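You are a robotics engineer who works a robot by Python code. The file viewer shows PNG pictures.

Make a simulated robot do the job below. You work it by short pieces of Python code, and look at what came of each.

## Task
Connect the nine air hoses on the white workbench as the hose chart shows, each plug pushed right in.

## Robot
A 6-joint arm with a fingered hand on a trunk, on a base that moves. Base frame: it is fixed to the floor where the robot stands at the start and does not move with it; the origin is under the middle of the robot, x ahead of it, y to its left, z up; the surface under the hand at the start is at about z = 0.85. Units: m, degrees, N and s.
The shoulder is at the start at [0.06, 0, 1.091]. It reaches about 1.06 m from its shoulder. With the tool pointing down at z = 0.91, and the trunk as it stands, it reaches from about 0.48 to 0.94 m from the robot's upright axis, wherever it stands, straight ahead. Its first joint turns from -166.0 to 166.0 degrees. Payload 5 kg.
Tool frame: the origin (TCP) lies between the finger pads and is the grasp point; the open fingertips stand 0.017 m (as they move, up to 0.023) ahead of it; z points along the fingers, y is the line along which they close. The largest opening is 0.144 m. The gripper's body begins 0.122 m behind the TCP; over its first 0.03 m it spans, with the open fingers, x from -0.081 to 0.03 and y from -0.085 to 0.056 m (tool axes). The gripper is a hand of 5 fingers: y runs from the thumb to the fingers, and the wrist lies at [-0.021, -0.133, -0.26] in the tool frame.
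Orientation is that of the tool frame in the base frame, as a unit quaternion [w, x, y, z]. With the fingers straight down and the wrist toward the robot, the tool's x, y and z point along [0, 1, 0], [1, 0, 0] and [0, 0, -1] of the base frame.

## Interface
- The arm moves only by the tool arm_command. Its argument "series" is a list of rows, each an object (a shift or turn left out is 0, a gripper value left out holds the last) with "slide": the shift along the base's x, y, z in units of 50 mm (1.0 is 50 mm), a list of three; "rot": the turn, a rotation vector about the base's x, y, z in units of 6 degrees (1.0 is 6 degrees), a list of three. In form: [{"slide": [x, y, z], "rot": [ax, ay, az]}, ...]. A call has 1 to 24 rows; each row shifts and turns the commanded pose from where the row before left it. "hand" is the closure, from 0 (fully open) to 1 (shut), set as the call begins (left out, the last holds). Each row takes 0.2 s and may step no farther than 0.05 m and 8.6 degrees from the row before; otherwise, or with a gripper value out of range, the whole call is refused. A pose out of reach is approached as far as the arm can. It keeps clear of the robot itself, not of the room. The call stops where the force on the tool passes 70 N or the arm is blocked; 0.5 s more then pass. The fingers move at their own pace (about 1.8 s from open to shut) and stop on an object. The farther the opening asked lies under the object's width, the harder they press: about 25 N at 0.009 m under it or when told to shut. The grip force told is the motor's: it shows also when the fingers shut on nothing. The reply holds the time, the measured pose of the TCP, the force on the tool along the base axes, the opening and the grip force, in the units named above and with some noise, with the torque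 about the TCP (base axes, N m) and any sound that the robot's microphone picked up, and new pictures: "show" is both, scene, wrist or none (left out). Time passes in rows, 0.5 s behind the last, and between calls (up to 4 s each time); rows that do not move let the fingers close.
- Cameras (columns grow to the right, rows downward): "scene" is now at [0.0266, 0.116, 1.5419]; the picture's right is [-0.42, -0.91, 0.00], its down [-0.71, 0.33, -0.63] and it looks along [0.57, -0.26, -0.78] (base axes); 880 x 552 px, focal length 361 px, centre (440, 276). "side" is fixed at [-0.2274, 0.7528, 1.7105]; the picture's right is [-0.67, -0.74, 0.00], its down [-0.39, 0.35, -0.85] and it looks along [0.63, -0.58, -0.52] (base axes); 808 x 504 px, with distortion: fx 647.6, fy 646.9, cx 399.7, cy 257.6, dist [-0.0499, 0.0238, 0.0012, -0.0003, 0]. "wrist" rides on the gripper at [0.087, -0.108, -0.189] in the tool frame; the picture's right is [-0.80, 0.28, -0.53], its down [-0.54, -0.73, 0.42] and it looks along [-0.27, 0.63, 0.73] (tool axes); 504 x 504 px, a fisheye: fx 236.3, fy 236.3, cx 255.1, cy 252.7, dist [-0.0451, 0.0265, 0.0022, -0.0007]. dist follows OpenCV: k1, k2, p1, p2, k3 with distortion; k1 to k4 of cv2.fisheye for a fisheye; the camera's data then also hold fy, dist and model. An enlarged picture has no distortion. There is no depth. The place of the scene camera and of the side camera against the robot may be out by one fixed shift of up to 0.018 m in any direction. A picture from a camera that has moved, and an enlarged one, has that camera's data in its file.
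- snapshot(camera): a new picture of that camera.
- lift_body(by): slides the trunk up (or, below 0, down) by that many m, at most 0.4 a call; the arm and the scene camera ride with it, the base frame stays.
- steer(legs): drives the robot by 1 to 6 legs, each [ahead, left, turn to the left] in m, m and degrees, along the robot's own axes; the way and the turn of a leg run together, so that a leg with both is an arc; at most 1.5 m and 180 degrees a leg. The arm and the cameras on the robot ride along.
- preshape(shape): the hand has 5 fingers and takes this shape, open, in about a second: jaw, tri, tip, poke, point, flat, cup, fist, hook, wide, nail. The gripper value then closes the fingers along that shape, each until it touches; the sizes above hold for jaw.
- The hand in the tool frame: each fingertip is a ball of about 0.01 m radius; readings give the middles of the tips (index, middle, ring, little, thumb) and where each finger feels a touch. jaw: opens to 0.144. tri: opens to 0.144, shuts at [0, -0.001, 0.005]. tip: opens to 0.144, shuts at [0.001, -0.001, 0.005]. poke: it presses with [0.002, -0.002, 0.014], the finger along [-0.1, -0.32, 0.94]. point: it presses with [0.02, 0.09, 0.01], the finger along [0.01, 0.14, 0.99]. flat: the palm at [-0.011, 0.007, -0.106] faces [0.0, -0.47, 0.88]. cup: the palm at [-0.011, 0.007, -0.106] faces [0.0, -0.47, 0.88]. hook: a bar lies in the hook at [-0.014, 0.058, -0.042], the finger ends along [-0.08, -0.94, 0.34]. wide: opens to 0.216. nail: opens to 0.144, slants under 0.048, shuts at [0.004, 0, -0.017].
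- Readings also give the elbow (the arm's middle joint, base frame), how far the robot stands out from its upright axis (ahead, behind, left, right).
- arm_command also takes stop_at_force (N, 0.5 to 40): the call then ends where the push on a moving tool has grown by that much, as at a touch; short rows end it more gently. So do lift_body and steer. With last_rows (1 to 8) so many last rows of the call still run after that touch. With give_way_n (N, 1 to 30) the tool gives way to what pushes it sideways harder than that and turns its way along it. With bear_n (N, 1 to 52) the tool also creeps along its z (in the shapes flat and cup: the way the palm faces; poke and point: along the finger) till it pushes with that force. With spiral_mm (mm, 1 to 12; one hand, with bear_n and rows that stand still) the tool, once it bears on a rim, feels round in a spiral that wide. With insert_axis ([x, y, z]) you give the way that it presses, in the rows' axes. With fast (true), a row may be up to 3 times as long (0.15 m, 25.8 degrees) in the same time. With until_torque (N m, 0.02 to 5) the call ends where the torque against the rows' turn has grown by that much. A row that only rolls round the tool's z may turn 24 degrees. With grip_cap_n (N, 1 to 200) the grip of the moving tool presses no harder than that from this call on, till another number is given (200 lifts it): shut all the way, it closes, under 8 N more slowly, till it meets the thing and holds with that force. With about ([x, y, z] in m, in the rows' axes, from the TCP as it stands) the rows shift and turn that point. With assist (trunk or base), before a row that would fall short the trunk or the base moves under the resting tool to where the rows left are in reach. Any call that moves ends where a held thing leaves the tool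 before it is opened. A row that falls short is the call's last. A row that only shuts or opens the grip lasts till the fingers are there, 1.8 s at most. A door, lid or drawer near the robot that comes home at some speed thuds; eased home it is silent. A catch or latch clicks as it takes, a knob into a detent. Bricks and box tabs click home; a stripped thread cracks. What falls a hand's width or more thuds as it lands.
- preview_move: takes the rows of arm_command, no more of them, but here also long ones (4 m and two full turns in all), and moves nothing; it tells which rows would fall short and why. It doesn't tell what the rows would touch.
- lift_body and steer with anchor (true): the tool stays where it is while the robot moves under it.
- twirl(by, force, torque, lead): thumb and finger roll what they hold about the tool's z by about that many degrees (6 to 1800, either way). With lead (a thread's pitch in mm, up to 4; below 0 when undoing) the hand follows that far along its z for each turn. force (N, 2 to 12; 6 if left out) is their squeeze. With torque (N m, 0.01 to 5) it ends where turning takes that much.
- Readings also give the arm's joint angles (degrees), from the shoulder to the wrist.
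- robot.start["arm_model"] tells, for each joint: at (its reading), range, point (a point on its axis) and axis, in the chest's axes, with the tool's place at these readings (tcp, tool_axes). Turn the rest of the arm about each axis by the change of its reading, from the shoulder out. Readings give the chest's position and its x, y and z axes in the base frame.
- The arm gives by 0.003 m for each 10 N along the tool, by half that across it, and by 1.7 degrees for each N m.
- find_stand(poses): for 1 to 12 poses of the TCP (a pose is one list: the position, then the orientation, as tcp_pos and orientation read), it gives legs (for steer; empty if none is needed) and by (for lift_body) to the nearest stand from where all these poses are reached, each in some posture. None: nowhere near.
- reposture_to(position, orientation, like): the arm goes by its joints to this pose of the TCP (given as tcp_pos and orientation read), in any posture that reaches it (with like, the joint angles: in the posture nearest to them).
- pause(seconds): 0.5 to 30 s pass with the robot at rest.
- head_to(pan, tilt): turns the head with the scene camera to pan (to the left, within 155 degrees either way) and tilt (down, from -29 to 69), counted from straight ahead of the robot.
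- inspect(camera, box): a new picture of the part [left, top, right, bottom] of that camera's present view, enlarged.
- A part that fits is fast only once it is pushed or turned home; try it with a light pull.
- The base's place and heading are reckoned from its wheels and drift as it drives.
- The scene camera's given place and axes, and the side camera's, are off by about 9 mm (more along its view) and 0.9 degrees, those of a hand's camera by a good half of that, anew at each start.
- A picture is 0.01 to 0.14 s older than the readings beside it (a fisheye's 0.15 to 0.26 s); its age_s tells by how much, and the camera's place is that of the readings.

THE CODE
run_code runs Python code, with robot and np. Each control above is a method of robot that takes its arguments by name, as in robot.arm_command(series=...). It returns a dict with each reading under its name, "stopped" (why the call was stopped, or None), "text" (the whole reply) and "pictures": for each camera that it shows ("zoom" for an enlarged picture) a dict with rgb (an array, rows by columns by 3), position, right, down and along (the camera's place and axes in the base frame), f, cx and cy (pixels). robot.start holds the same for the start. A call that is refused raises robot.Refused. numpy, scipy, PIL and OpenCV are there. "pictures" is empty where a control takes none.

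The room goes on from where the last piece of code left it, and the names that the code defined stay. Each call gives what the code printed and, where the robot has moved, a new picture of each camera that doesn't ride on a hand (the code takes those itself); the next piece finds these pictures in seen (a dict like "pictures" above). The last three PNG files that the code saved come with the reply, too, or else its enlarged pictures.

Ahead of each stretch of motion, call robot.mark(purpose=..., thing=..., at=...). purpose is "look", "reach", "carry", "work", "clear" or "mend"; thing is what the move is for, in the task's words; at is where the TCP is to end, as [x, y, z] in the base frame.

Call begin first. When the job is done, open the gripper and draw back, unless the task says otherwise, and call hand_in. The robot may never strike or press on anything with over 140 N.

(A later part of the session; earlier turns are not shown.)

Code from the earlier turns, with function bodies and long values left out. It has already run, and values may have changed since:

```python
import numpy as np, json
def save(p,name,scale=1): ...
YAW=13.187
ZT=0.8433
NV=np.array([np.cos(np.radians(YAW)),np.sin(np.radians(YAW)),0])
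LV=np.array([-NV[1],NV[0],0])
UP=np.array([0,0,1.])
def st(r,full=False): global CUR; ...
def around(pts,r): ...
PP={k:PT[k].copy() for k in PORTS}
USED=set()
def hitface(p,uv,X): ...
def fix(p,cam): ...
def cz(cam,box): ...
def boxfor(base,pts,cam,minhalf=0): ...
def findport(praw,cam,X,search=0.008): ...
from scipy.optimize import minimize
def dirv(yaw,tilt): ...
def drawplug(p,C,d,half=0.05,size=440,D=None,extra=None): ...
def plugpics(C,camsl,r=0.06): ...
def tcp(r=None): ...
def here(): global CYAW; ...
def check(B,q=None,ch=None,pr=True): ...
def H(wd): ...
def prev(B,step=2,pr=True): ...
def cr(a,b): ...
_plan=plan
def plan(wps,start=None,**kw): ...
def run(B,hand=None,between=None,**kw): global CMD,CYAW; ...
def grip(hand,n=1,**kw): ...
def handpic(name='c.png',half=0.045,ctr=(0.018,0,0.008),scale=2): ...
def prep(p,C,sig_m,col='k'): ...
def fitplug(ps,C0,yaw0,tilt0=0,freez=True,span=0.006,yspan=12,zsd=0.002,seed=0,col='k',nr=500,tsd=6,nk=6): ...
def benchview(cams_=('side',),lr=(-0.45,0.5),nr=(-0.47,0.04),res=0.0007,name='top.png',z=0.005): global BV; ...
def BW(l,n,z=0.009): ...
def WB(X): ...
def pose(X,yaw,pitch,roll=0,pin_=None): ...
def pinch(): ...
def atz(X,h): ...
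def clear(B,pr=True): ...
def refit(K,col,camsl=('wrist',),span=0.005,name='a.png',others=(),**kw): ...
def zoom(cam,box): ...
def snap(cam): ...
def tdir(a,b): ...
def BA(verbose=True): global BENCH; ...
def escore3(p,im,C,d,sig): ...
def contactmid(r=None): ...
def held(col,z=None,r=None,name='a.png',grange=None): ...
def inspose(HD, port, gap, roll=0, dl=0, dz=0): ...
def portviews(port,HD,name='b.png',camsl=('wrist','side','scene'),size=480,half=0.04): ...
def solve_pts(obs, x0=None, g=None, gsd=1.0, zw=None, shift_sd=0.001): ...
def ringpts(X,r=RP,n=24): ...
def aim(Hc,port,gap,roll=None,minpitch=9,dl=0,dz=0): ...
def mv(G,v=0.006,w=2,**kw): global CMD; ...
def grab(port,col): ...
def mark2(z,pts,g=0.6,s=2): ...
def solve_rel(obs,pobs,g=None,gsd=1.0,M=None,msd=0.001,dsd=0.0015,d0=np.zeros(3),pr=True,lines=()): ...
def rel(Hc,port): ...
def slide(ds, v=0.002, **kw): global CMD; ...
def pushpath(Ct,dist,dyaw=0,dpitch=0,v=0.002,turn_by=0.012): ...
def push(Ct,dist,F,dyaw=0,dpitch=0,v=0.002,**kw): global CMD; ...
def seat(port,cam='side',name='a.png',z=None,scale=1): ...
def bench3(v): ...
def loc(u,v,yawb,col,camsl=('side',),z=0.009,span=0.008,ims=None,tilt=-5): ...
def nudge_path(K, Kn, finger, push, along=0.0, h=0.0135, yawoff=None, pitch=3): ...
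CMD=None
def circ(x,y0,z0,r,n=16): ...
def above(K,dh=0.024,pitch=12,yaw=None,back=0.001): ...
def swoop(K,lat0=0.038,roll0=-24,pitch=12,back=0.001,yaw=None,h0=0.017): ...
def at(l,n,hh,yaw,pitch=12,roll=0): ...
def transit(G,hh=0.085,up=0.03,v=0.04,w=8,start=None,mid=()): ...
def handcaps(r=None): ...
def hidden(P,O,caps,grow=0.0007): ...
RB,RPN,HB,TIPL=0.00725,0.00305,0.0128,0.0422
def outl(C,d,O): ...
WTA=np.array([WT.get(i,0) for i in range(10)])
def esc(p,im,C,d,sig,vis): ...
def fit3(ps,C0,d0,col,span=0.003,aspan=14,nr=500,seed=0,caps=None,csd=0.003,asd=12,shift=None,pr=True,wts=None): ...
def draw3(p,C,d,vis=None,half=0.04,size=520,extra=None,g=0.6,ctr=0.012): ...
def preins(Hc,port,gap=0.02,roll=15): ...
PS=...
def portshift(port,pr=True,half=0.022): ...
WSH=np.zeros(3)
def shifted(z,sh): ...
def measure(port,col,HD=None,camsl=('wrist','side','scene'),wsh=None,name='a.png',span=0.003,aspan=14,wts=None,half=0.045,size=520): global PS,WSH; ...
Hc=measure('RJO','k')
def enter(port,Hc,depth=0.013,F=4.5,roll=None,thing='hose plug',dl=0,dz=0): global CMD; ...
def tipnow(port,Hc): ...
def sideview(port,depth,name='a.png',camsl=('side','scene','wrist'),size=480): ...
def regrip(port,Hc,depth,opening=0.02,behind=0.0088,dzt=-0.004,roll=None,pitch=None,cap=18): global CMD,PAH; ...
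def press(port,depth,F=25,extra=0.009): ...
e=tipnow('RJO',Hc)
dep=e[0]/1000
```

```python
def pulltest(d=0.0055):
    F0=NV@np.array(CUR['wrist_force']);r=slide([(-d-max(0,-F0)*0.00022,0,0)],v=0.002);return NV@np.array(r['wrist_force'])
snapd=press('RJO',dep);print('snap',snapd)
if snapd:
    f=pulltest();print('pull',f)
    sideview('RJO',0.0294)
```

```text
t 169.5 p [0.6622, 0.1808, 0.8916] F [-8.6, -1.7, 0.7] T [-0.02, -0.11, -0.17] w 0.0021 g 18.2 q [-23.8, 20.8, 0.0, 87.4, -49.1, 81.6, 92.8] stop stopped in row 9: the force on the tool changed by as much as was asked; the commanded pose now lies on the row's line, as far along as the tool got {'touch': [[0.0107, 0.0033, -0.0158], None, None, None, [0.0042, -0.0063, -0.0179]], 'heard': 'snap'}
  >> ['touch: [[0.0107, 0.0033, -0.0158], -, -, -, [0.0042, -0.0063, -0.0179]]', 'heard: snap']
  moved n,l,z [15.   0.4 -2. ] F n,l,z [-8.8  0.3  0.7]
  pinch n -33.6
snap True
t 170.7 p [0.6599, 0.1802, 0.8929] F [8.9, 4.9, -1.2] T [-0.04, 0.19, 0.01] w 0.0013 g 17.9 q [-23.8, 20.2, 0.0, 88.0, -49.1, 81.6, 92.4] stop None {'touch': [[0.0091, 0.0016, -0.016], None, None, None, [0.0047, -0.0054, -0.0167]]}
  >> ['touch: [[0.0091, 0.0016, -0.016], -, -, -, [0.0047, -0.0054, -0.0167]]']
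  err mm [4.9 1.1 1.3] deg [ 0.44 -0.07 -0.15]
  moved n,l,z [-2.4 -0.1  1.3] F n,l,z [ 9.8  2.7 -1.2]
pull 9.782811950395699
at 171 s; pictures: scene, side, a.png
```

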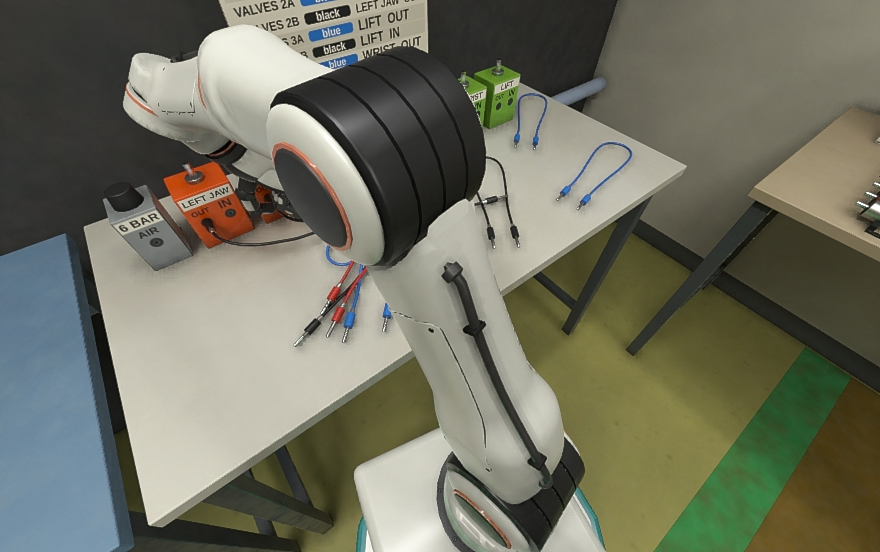

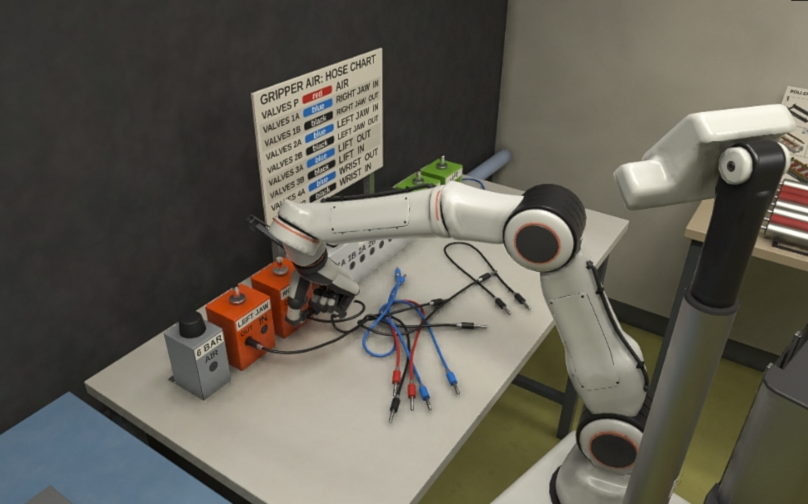

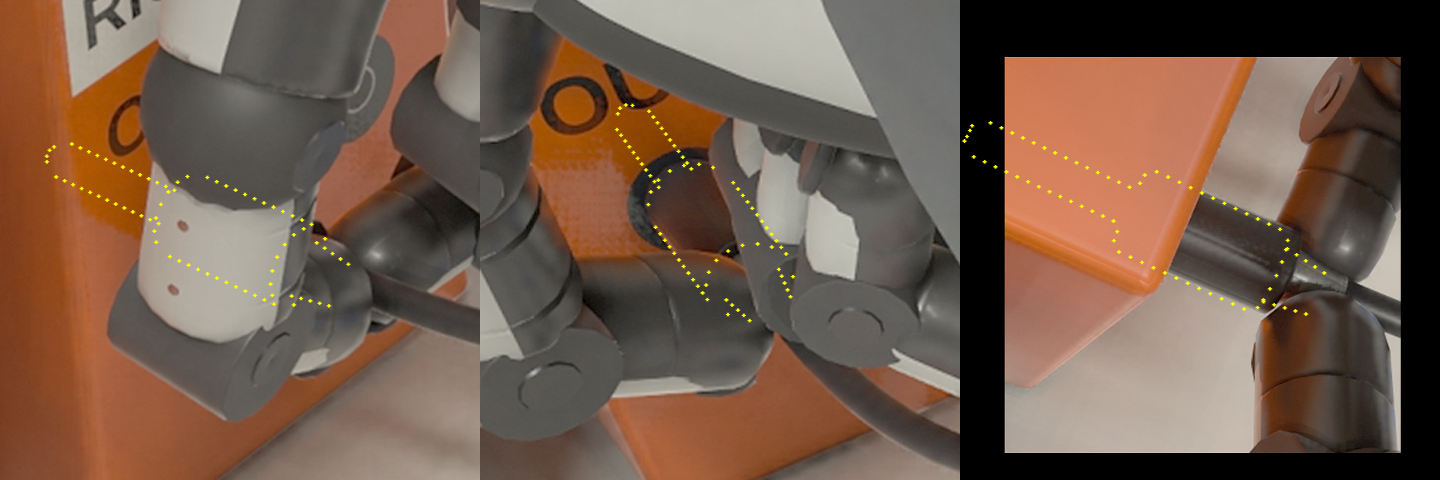

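```python
USED.add('RJO')
benchview(('side',),lr=(-0.05,0.30),nr=(-0.42,-0.12),res=0.0003)
ims=[];CS=('side','scene')
def locb(l,n,yawb,col,camsl=('side','scene'),ims=None,z=0.008,tilt=-3,span=0.008):
    C0=BW(l,n,z);a=YAW+yawb;ps=plugpics(C0+0.012*dirv(a,0),camsl,0.048)
    C,yw,tl,s=fitplug(ps,C0,a,tilt,freez=len(ps)>1,col=col,span=span,yspan=14,tsd=5)
    print('loc',C,'yaw %.1f tilt %.1f score %.2f'%(yw,tl,s),'bench',WB(C))
    if ims is not None: ims+=[drawplug(p,C,dirv(yw,tl),0.04,300) for p in ps]
    return C,yw,tl
RA=locb(0.124,-0.256,126,'r',ims=ims);RB_=locb(0.138,-0.299,127,'r',ims=ims);B1A=locb(0.131,-0.322,138,'b',ims=ims);K1B=locb(0.186,-0.295,112,'k',ims=ims);B1B=locb(0.068,-0.343,138,'b',ims=ims)
save(np.vstack([np.hstack(ims[0::2]),np.hstack(ims[1::2])]),'a.png')
```

```text
loc [0.4441 0.1254 0.8601] yaw 133.6 tilt -8.4 score 0.58 bench [ 0.1285 -0.2591  0.0094]
loc [0.3984 0.1294 0.8593] yaw 137.2 tilt -10.8 score 0.61 bench [ 0.1428 -0.3027  0.0086]
loc [0.3807 0.1145 0.8573] yaw 150.6 tilt -0.1 score 0.63 bench [ 0.1323 -0.3233  0.0065]
loc [0.3949 0.1746 0.8569] yaw 125.1 tilt -1.3 score 0.55 bench [ 0.1876 -0.2958  0.0061]
loc [0.3736 0.0484 0.8574] yaw 151.0 tilt -0.6 score 0.53 bench [ 0.0695 -0.3454  0.0066]
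at 171 s; pictures: top0.png, a.png
```

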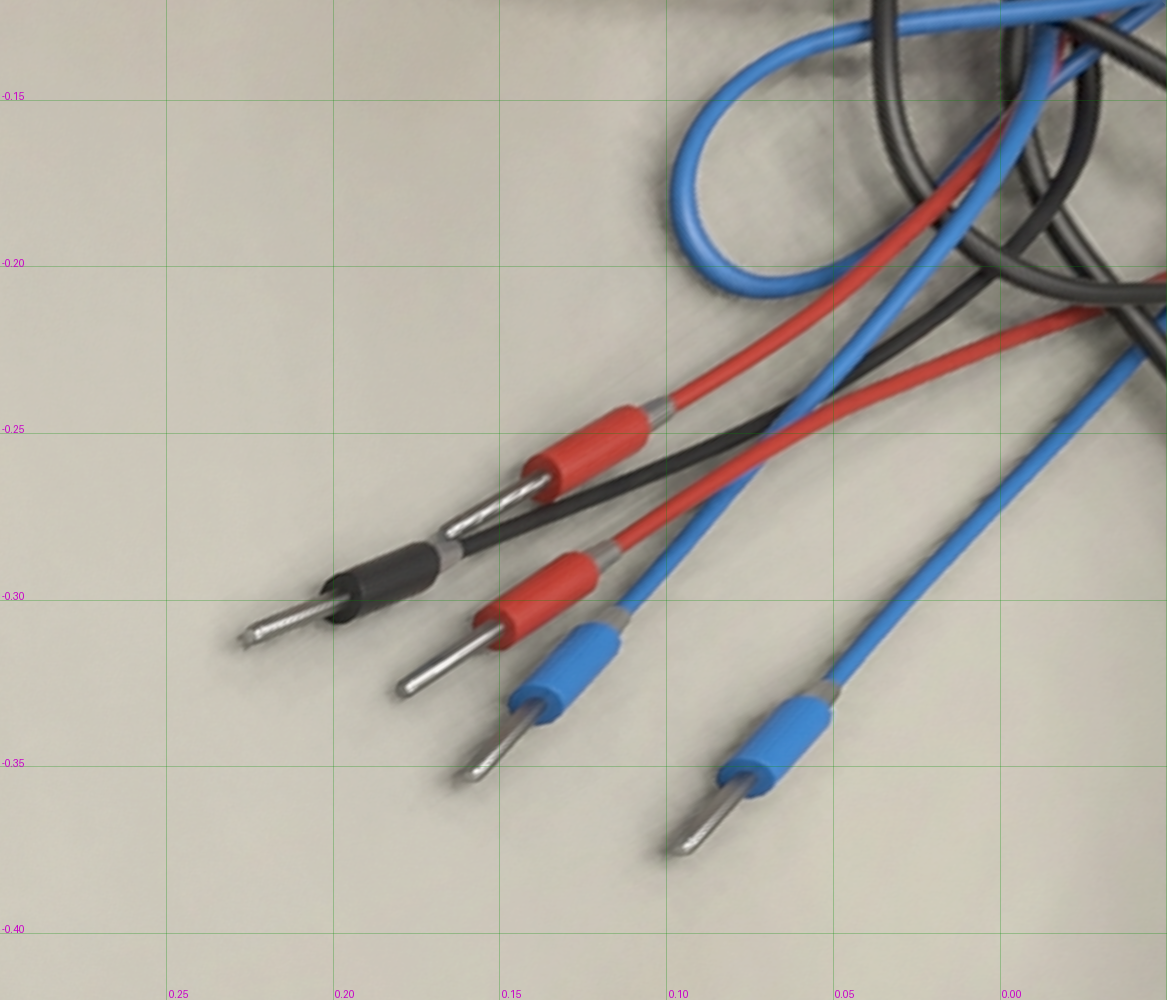

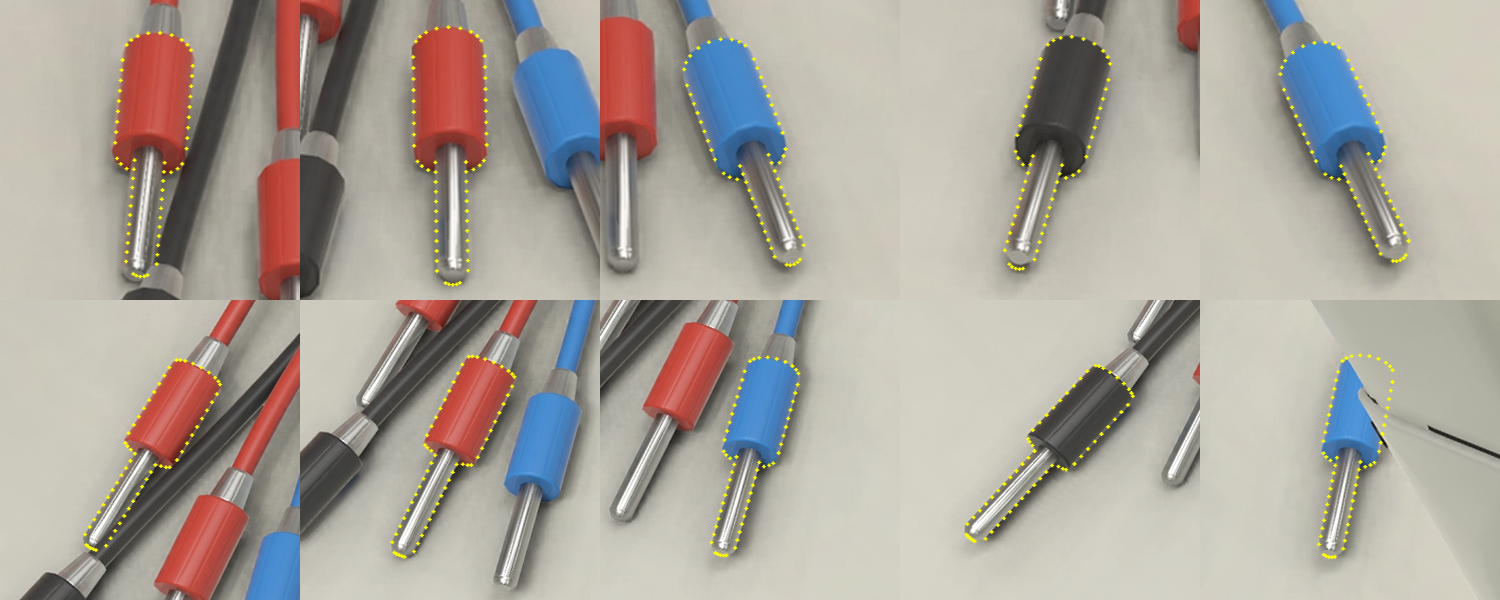

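```python
def pick2(K,pitch=12,back=0.001,side=0.0,yaw=None,thing='hose plug',cap=12,lift=0.016,h=0.010,roll=0,hmax=12.8,F=3,shut=True):
    global CMD
    C,yw,tl=K;m=here();yw=yw if yaw is None else yaw;yw=m[3]+(yw-m[3]+180)%360-180
    X=C-back*dirv(K[1],0)+side*dirv(yw+90,0);G=pose(atz(X,h),yw,pitch,roll)
    robot.mark(purpose='reach',thing=thing,at=G[:3].tolist());CMD=None
    B=plan([G+[0,0,0.011,0,0,0],G+[0,0,0.002,0,0,0],G+[0,0,-0.005,0,0,0]],v=0.004,w=2.5,ease=False)
    r=run(B,stop_at_force=F)
    p,R=tcp();hs=[round(float((p+R@f)[2]-ZT)*1000,1) for f in (CUR['fingertips'][0],CUR['fingertips'][4])];print('  tip heights',hs,'pinch off',((pinch()-X)[:2]*1000).round(1))
    handpic('a.png',half=0.04,ctr=(0.012,-0.005,-0.012),scale=1)
    if np.mean(hs)>hmax: print('TOO HIGH - not shutting');return False
    if shut: shutlift(thing,cap,lift)
    return True
def shutlift(thing,cap=12,lift=0.016):
    global CMD
    r=grip(1.0,n=4,grip_cap_n=5,bear_n=3)
    if r['gripper_width']<0.004: print('EMPTY?');return False
    CMD=None;m=here();robot.mark(purpose='carry',thing=thing,at=(m[:3]+[0,0,lift]).tolist())
    r=run(plan([m+[0,0,lift,0,0,0]],v=0.008),grip_cap_n=cap);return True
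def release(thing,wd=0.025):
    global CMD
    m=here();robot.mark(purpose='clear',thing=thing,at=(m[:3]-0.01*NV+[0,0,0.04]).tolist())
    grip(H(wd),n=1,grip_cap_n=200);CMD=None
def away(G,hh=0.115,mid=(),v=0.04,w=8,start=None):
    # from a port: back and up, then over to G
    m=here() if start is None else start;a=m+np.r_[-0.005*NV+0.016*UP,0,0,0];b=m+np.r_[-0.025*NV+0.042*UP,0,0,0];b[3:]+=np.clip((G-m)[3:]*0.1,-8,8)
    c=b+(G-b)*0.8;c[2]=max(ZT+hh*0.7,G[2]+0.025)
    return plan([a,b]+list(mid)+[c,G+[0,0,0.012,0,0,0],G],v=v,w=w,start=m)
def safe(B,cmin=0.004):
    ok,Q=check(B);c=clear(B);t=prev(B);return bool(ok and c>cmin and 'every row' in t)
G=pose(atz(RA[0],0.04),133,12,6)
B=away(G)
if safe(B):
    release('black hose plug in RIGHT JAW OUT')
    robot.mark(purpose='reach',thing='red hose plug for AIR',at=(G[:3]-[0,0,0.026]).tolist())
    r=run(away(G))
    RA2=refit(RA,'r',camsl=('wrist',),name='a.png')
    benchview(('wrist','side'),lr=(-0.2,0.3),nr=(-0.4,0.0),res=0.0005)
```

```text
rows 18 end q [  1. -10.   0. 129.  22.  60. -77.] err 0.0000 margins [140.  70.  18. 114.  80.  80.] j6min 48 maxstep 14.0 wrist n max -0.108
  clearance to boxes [('thenar', 25), ('thTip', 25), ('thIP', 26)] to bench [('ixTip', 28), ('thTip', 32)]
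PREVIEW: every row is in reach
t 172.7 p [0.6604, 0.181, 0.8936] F [0.1, -0.1, 0.3] T [0.01, 0.0, -0.01] w 0.026 g 0.0 q [-23.8, 20.5, 0.0, 87.6, -49.1, 81.6, 92.4] stop None {}
  tips [0.0028, 0.0228, -0.016] [0.003, -0.0234, -0.0185] []
t 177.4 p [0.4408, 0.1236, 0.873] F [-0.5, -0.8, 0.0] T [-0.02, -0.01, 0.02] w 0.026 g 0.1 q [0.5, -10.6, 0.0, 129.1, 21.7, 59.3, -76.5] stop None {}
  err mm [-2.7 -1.3 -0.9] deg [ 0.01 -0.35  0.08]
refit [0.4446 0.1259 0.8601] 133.5 -8.2 score 0.59 moved mm [0.5 0.5 0. ] bench [ 0.1289 -0.2585  0.0094]
at 177 s; pictures: scene, side, a.png, top0.png, top1.png
```

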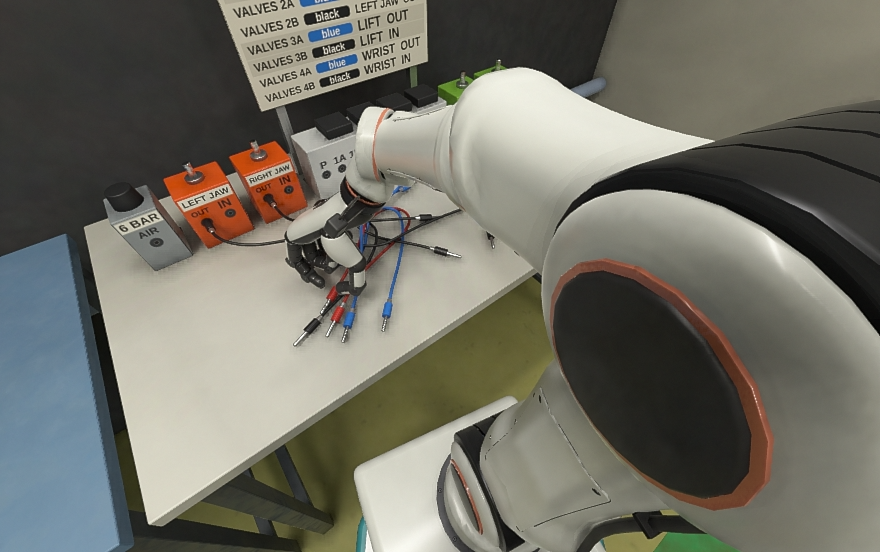

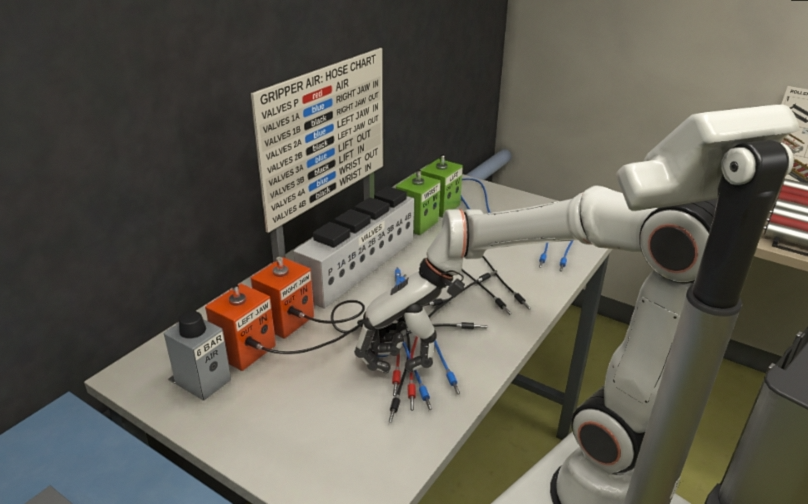

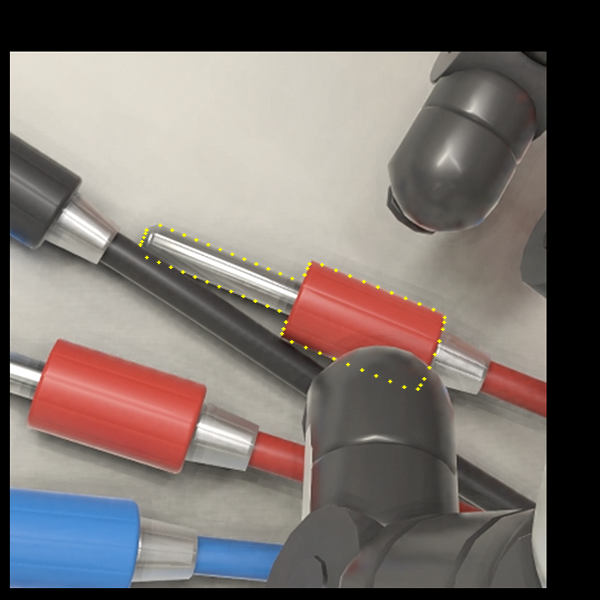

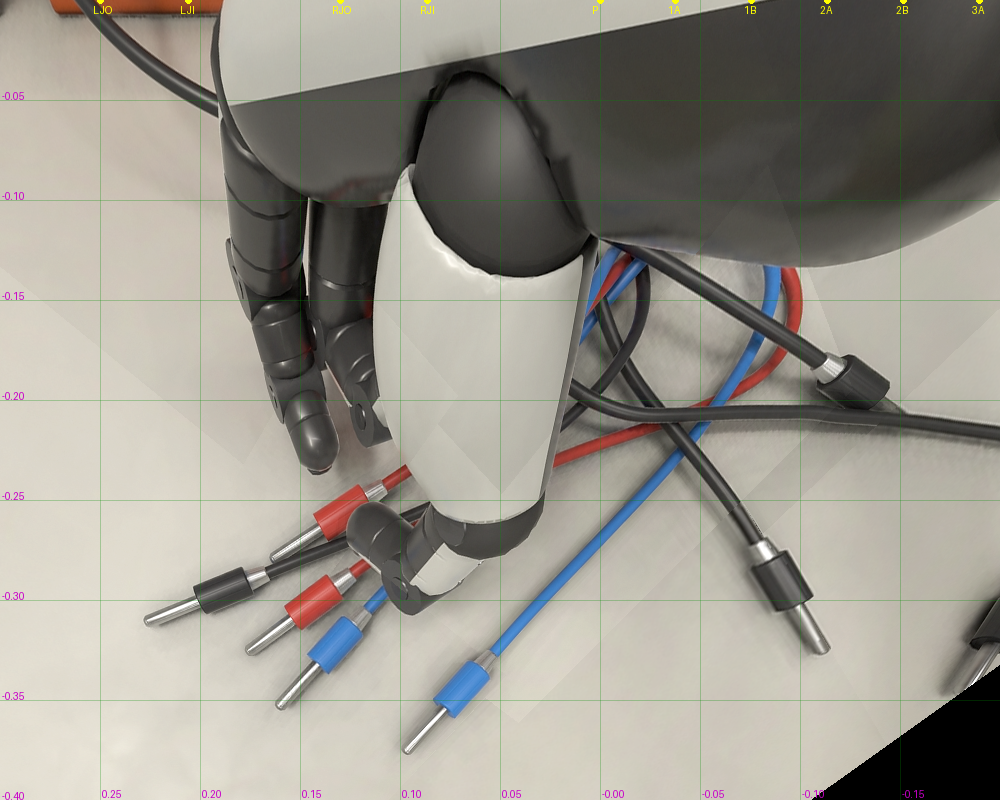

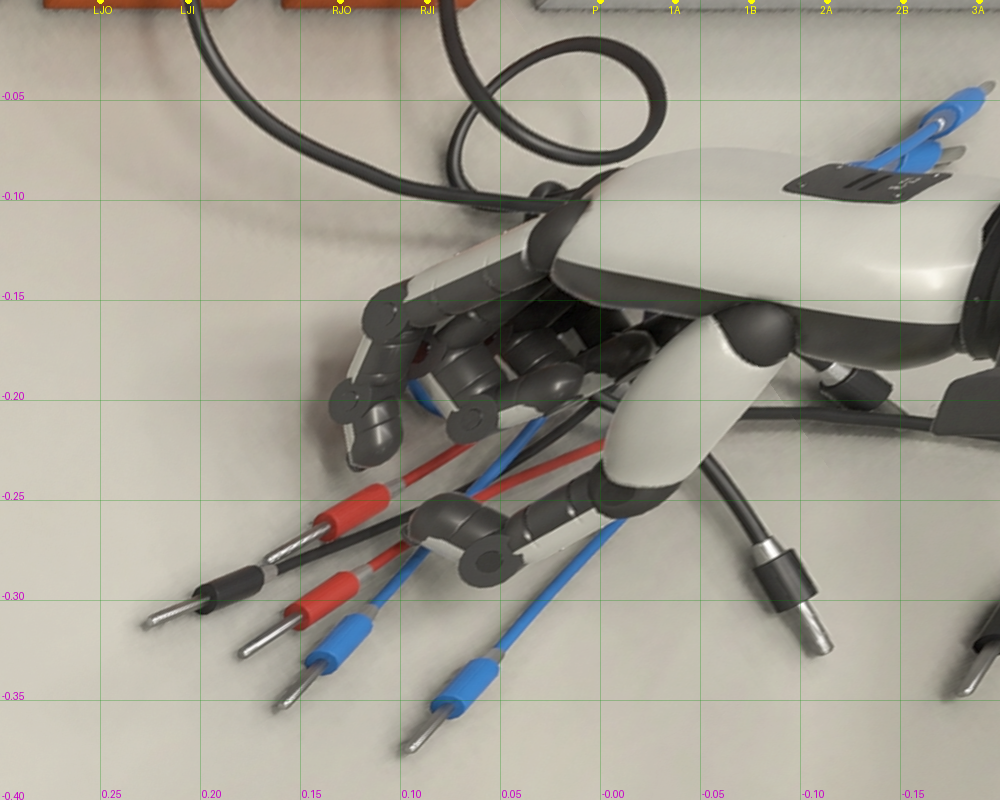

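```python
ok=pick2(RA2,back=0.002,roll=6,h=0.013,hmax=15.5,F=4,thing='red hose plug for AIR')
handpic('b.png',half=0.06,ctr=(0.012,-0.01,-0.012),scale=1)
```

```text
t 179.7 p [0.4447, 0.1237, 0.8469] F [0.7, 0.8, 2.2] T [-0.03, 0.03, 0.01] w 0.0255 g 0.1 q [1.0, -7.3, 0.0, 130.2, 25.5, 56.5, -80.2] stop stopped in row 8: the force on the tool changed by as much as was asked; the commanded pose now lies on the row's line, as far along as the tool got {}
  tip heights [10.0, 17.2] pinch off [-0.7 -0.4]
t 181.6 p [0.4444, 0.1242, 0.8467] F [0.4, -1.4, 2.8] T [-0.07, 0.07, -0.05] w 0.0101 g 4.6 q [0.9, -7.3, 0.0, 130.3, 25.5, 56.3, -80.1] stop None {'touch': [[0.0055, 0.0049, -0.0165], None, None, None, [0.0014, -0.0101, -0.0162]]}
  tips [0.0043, 0.0136, -0.0157] [0.0031, -0.0184, -0.0182] ['touch: [[0.0055, 0.0049, -0.0165], -, -, -, [0.0014, -0.0101, -0.0162]]']
t 182.5 p [0.4423, 0.1236, 0.8616] F [-0.5, 0.5, 0.0] T [0.01, 0.0, -0.02] w 0.0078 g 12.0 q [0.9, -8.7, 0.0, 129.3, 23.7, 58.5, -78.9] stop None {'touch': [[0.0053, 0.0052, -0.0151], None, None, None, [0.0018, -0.0089, -0.0157]]}
  >> ['touch: [[0.0053, 0.0052, -0.0151], -, -, -, [0.0018, -0.0089, -0.0157]]']
  err mm [-2.1 -0.6 -1.1] deg [0. 0. 0.]
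at 183 s; pictures: scene, side, a.png, b.png
```

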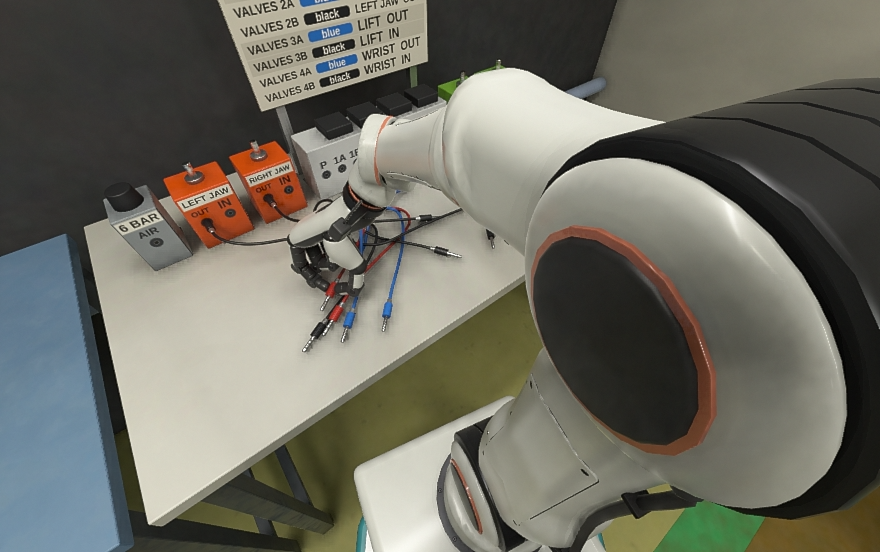

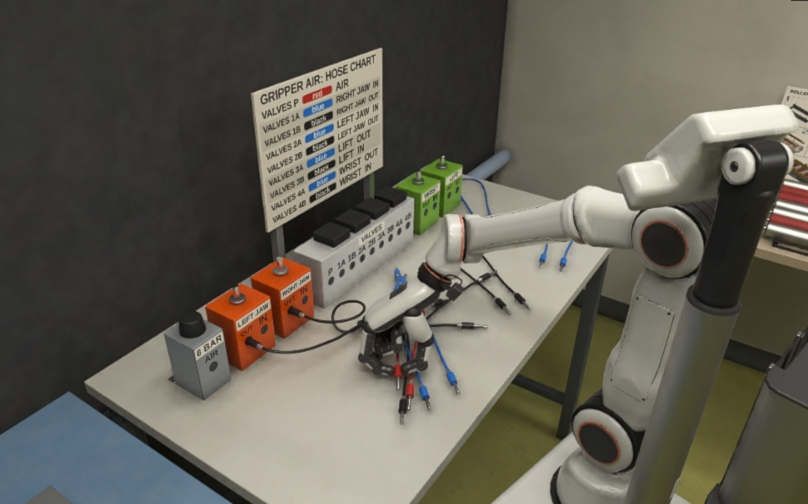

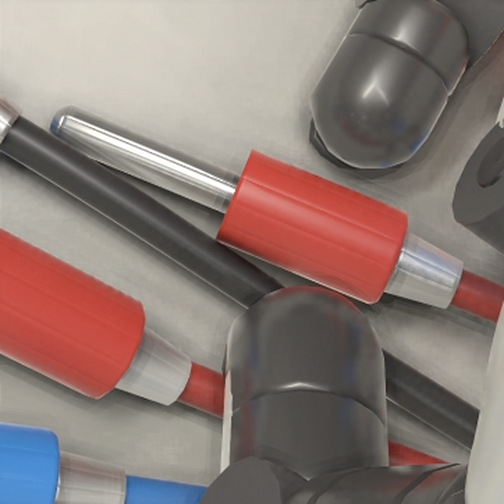

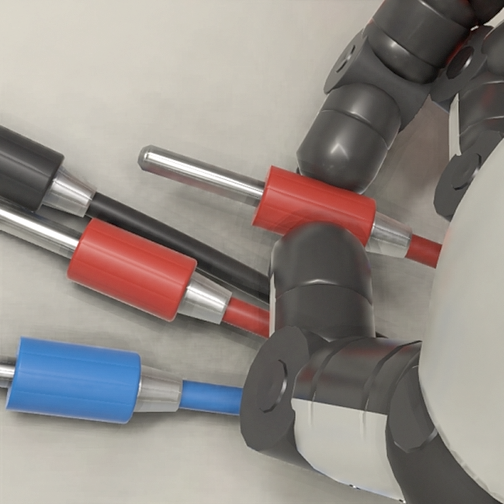

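```python
W=[at(0.16,-0.255,0.05,128,12,6),at(0.23,-0.215,0.07,105,12,6),at(0.29,-0.16,0.08,75,12,8)]
B=plan(W,v=0.018,w=6)
if safe(B):
    robot.mark(purpose='carry',thing='red hose plug to AIR',at=W[-1][:3].tolist())
    r=run(B)
    benchview(('side','scene'),lr=(-0.33,0.42),nr=(-0.47,0.02),res=0.0007)
    handpic('b.png',half=0.06,ctr=(0.012,-0.01,-0.012),scale=1)
```

```text
rows 13 end q [-38.  -3.   0. 115. -38.  52.  58.] err 0.0000 margins [126.  69.  17. 126. 105.  93.] j6min 39 maxstep 16.0 wrist n max -0.282
  clearance to boxes [('ixPIP', 91), ('ixDIP', 108), ('ixMCP', 110)] to bench [('ixTip', 17), ('thTip', 20)]
PREVIEW: every row is in reach
t 185.8 p [0.5024, 0.3057, 0.9114] F [-0.3, -1.6, -0.9] T [0.03, -0.04, -0.04] w 0.0076 g 12.3 q [-38.0, -2.7, 0.0, 114.9, -37.9, 51.2, 58.4] stop None {'touch': [[0.004, 0.0042, -0.0141], None, None, None, [0.0021, -0.0088, -0.0167]]}
  >> ['touch: [[0.004, 0.0042, -0.0141], -, -, -, [0.0021, -0.0088, -0.0167]]']
  err mm [-0.1  0.1 -2.5] deg [ 0.12  0.09 -0.  ]
at 186 s; pictures: scene, side, top0.png, top1.png, b.png
```

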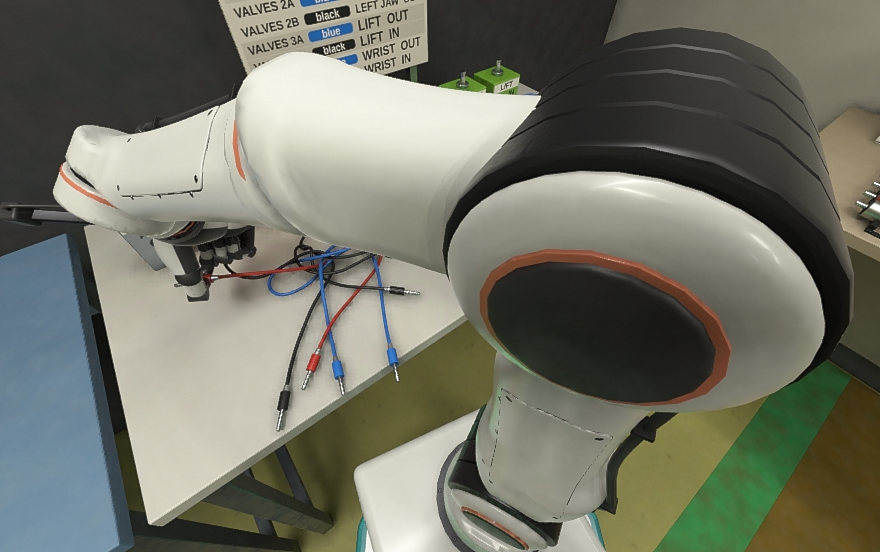

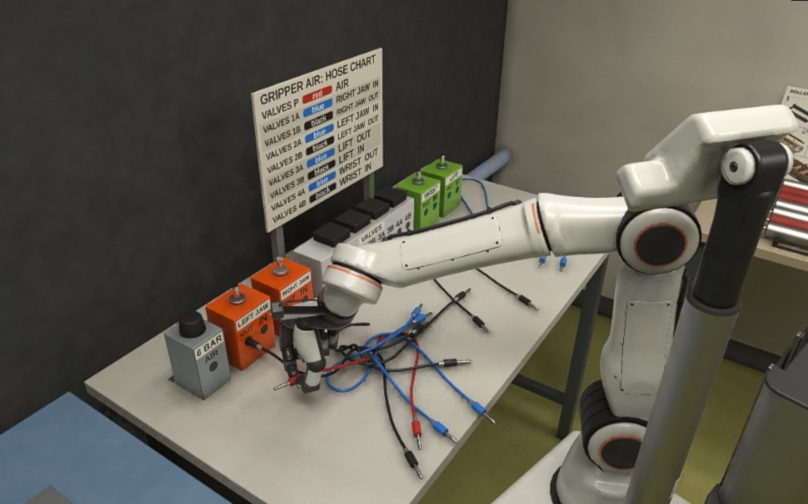

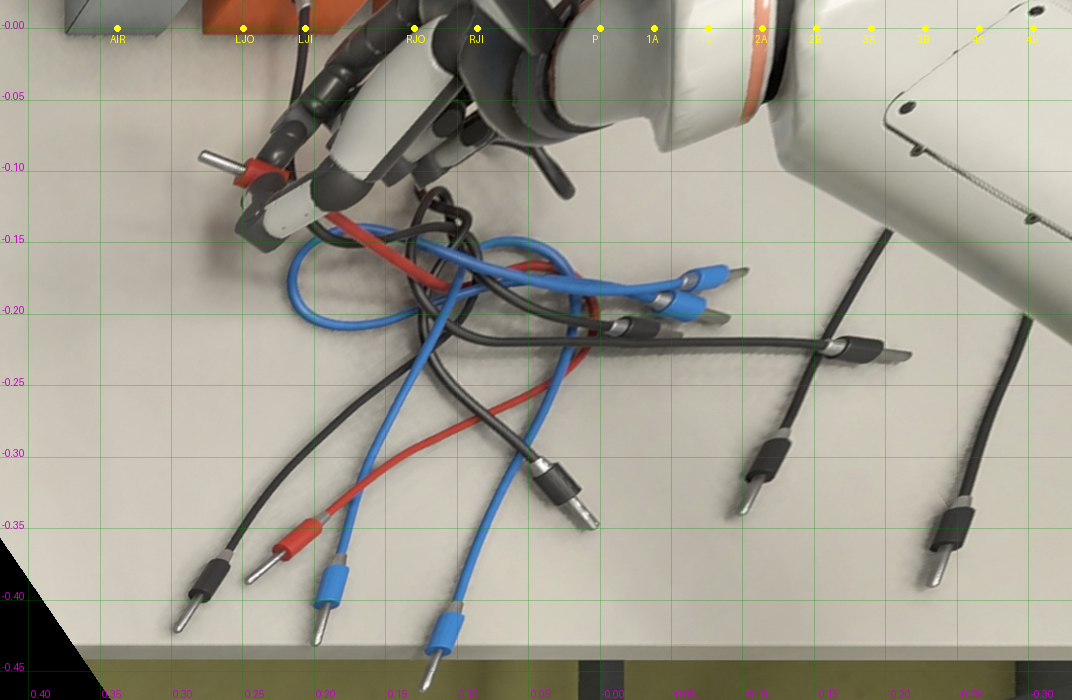

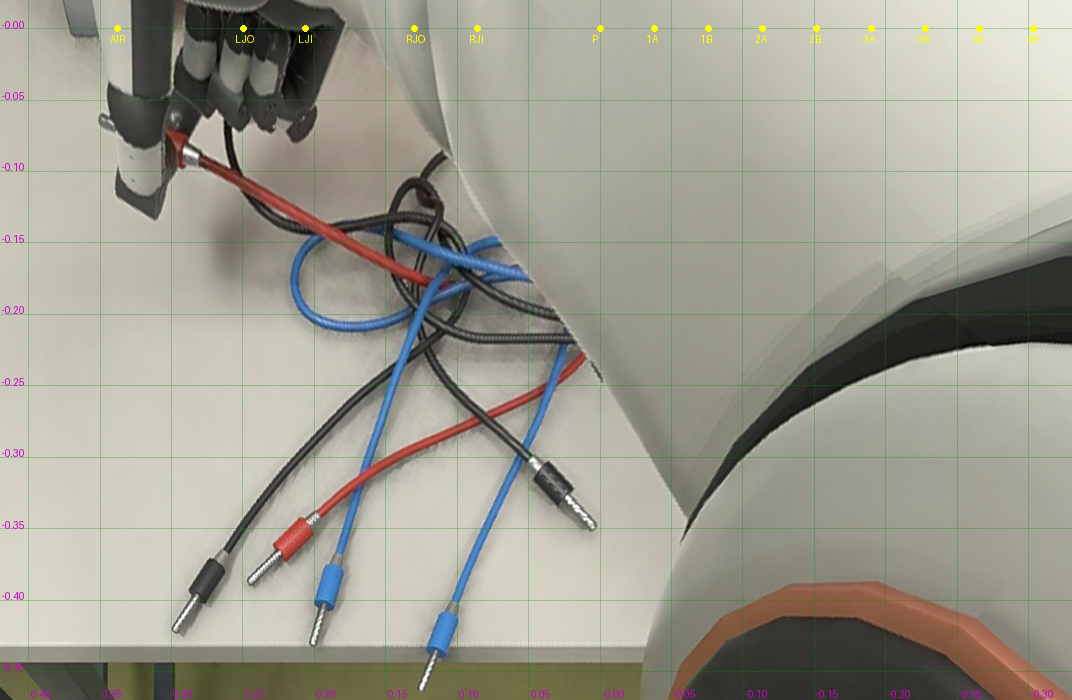

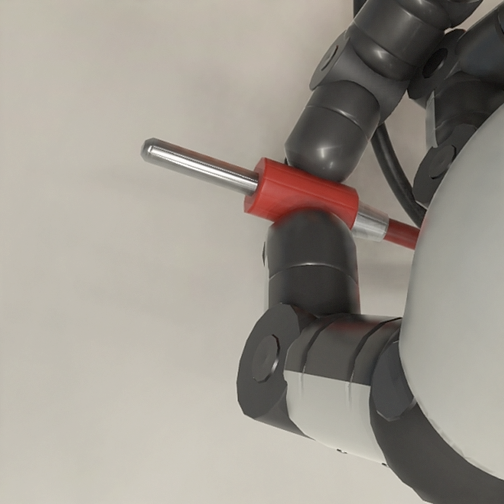

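```python
HD=dict(C=np.array([0.003,-0.001,-0.012]),d=tdir(-9,11));HD['tip']=HD['C']+TIPL*HD['d']
G=preins(HD,'AIR',0.026,12);print(G)
W=[at(0.345,-0.115,0.078,72,12,8),at(0.378,-0.088,0.072,62,12,9),G+np.r_[0.016*LV-0.006*NV+0.005*UP,16,0,0],G]
B=plan(W,v=0.015,w=6)
if safe(B):
    robot.mark(purpose='carry',thing='red hose plug to AIR',at=G[:3].tolist())
    r=run(B)
    benchview(('side',),lr=(-0.33,0.42),nr=(-0.47,0.02),res=0.0007)
    Hc=measure('AIR','r',HD,aspan=18)
```

```text
Traceback (most recent call last):
  File "code110", line 2, in <module>
    G=preins(HD,'AIR',0.026,12);print(G)
  File "code100", line 3, in preins
    def preins(Hc,port,gap=0.02,roll=15): return inspose(Hc,port,gap,roll)
                                                 ~~~~~~~^^^^^^^^^^^^^^^^^^
  File "code58", line 37, in inspose
    R0=toolR(YAW,HD['pitch'],roll);dw=R0@HD['d'];ax=cr(dw,NV);Rc=Rot.from_rotvec(ax/max(np.linalg.norm(ax),1e-9)*np.arcsin(min(1,np.linalg.norm(ax)))).as_matrix();R=Rc@R0
                 ~~^^^^^^^^^
KeyError: 'pitch'
at 186 s; pictures: none, as the robot has not moved
```

```python
def mkHD(yaw=-3,pitch=12,C=(0.003,-0.001,-0.012)):
    d=tdir(yaw,pitch);C=np.array(C,float);return dict(C=C,d=d,tip=C+TIPL*d,yaw=yaw,pitch=pitch)
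HD=mkHD(-9,11)
G=preins(HD,'AIR',0.026,12);print(G)
W=[at(0.345,-0.115,0.078,72,12,8),at(0.378,-0.088,0.072,62,12,9),G+np.r_[0.016*LV-0.006*NV+0.005*UP,16,0,0],G]
B=plan(W,v=0.015,w=6)
if safe(B):
    robot.mark(purpose='carry',thing='red hose plug to AIR',at=G[:3].tolist())
    r=run(B)
    benchview(('side',),lr=(-0.33,0.42),nr=(-0.47,0.02),res=0.0007)
    Hc=measure('AIR','r',HD,aspan=18)
```

```text
[ 0.5812  0.3739  0.8965  3.9823  9.0955 11.8501]
rows 19 end q [-45.  33.   0.  69. -59. 109. 102.] err 0.0000 margins [118.  81.  32. 105.  55.  70.] j6min 51 maxstep 5.0 wrist n max -0.118
  clearance to boxes [('ixPIP', 28), ('ixDIP', 41), ('ixMCP', 44)] to bench [('ixTip', 49), ('ixDIP', 50)]
PREVIEW: every row is in reach
t 191.0 p [0.5811, 0.3733, 0.8961] F [0.3, 0.3, 0.0] T [0.02, -0.01, 0.05] w 0.0068 g 11.7 q [-44.6, 32.9, 0.0, 68.9, -58.9, 108.7, 102.0] stop None {'touch': [[0.0037, 0.0052, -0.014], None, None, None, [0.0036, -0.0087, -0.0151]]}
  >> ['touch: [[0.0037, 0.0052, -0.014], -, -, -, [0.0036, -0.0087, -0.0151]]']
  err mm [-0.1 -0.6 -0.4] deg [ 0.2   0.11 -0.08]
portshift n -1.3 s 3.0 score 0.38 graze -0.8
fit3 C [ 0.0057  0.0026 -0.0072] yaw -7.1 pitch 15.9 scores [0.5, 0.27, 0.0] alt [(0.019, [0.3, -0.5, -0.9]), (0.027, [0.4, -0.5, -0.6])]
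  tip n,l,z [-23.4  -4.2  -9. ] axis yaw -0.6 tilt -5.1
at 191 s; pictures: scene, side, top0.png, a.png
```

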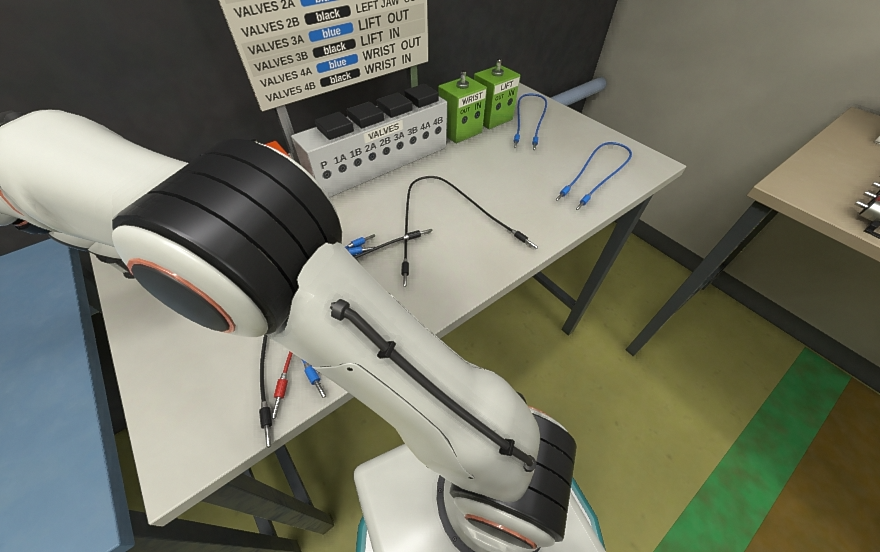

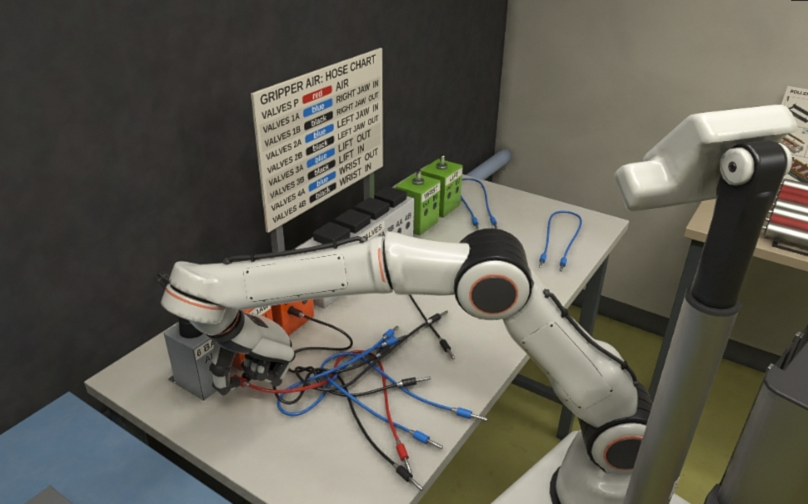

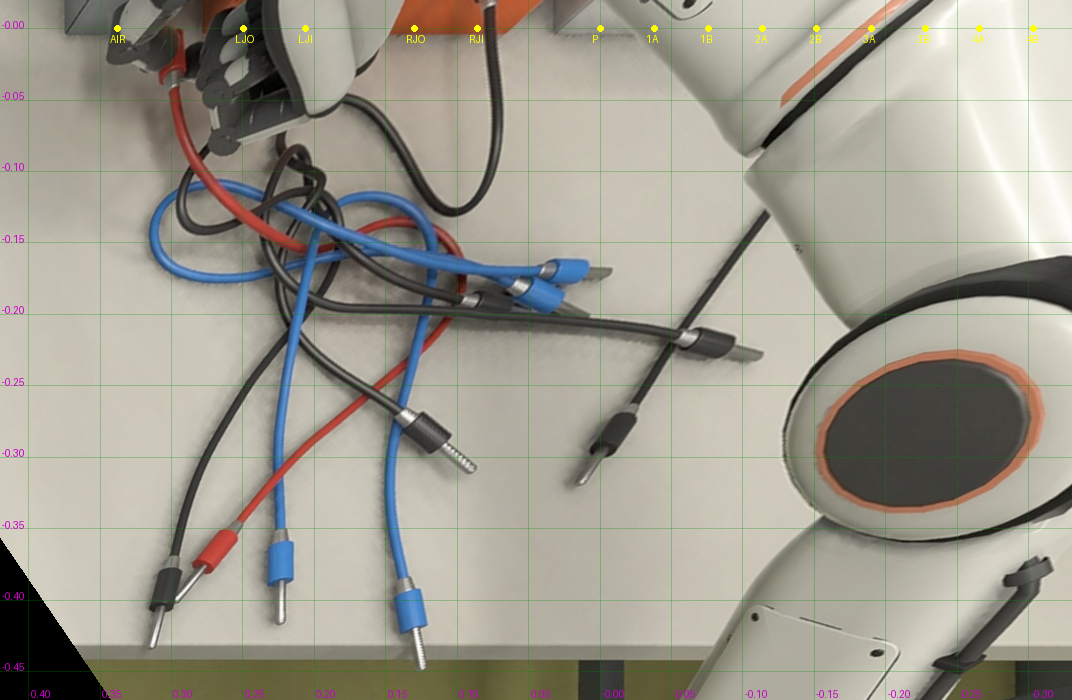

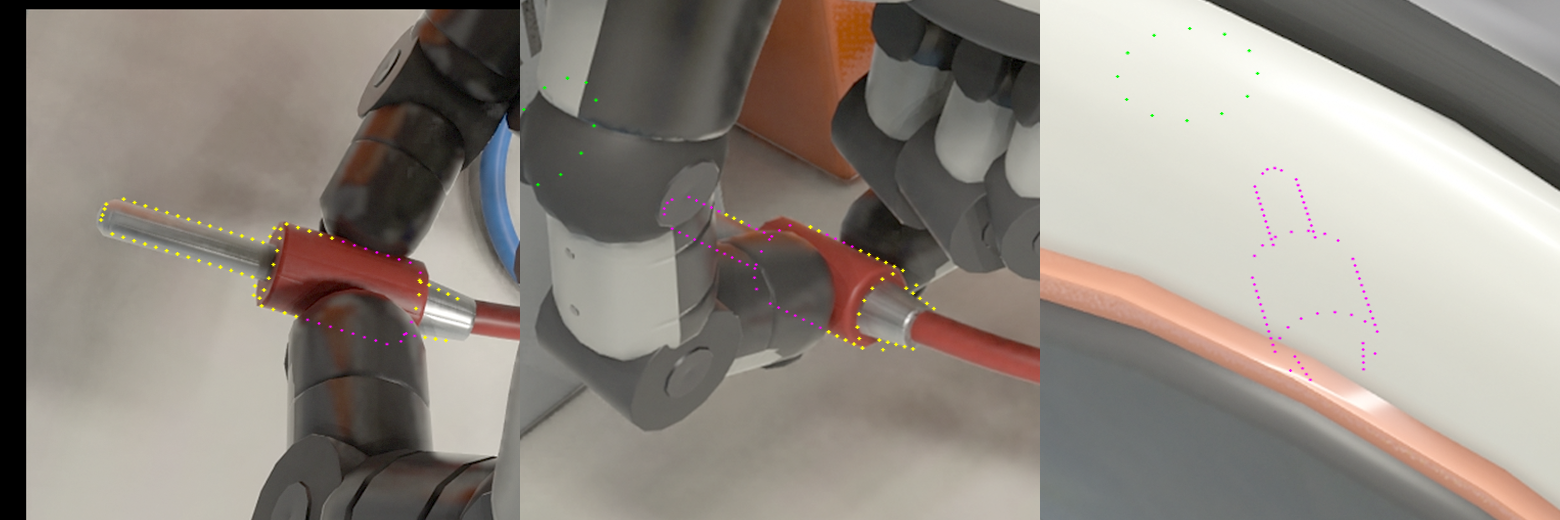

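```python
def plugshift(port,col,pr=True,name=None):
    C=PP[port]-HB*NV;z=plugpics(C-0.006*NV,['wrist'],0.026)[0];v=C-z['position'];v/=np.linalg.norm(v);s=cr(NV,v);s/=np.linalg.norm(s);e=cr(v,s);e*=np.sign(e@NV)
    P,N,T=outl(C,NV,z['position']);vis=~hidden(P,z['position'],handcaps()[:8])&((P-PP[port])@NV<-0.002-max(0,-(v@NV))*0.075)
    best=None
    for sig in(0.0008,0.0003):
        im=prep(z,C,sig*0.8,col);f=lambda x:-esc(z,im,C+(x[0]*e+x[1]*s)*0.001,NV,sig,vis)
        if best is None: best=min(([a,b] for a in np.arange(-5,5.1,0.7) for b in np.arange(-5,5.1,0.7)),key=f)
        q=minimize(f,best,method='Nelder-Mead',options=dict(initial_simplex=np.vstack([best,best+np.eye(2)*0.5]),xatol=0.02));best=q.x
    sh=(best[0]*e+best[1]*s)*0.001;sc=-q.fun*60/max(1,(WTA[T]*vis).sum())
    if pr: print('plugshift',port,'n %.1f s %.1f score %.2f'%(best[0],best[1],sc),'n,l,z',(np.array([NV,LV,UP])@sh*1000).round(1))
    if name: save(draw3(shifted(z,sh),C,NV,vis,half=0.028,ctr=-0.005),name)
    return sh,sc,s
sh,sc,s_=plugshift('LJO','k',name='b.png')
Hc=measure('AIR','r',HD,aspan=18,wsh=sh,camsl=('wrist','side'),size=760,half=0.042)
```

```text
plugshift LJO n -1.0 s 0.7 score 0.73 n,l,z [-1.   0.6 -0.3]
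fit3 C [ 0.0059 -0.0013 -0.0104] yaw -8.2 pitch 15.1 scores [0.6, 0.33] alt [(0.017, [0.1, 1.1, 2.2])]
  tip n,l,z [-23.1  -0.3  -4.4] axis yaw 0.3 tilt -4.1
at 191 s; pictures: b.png, a.png
```

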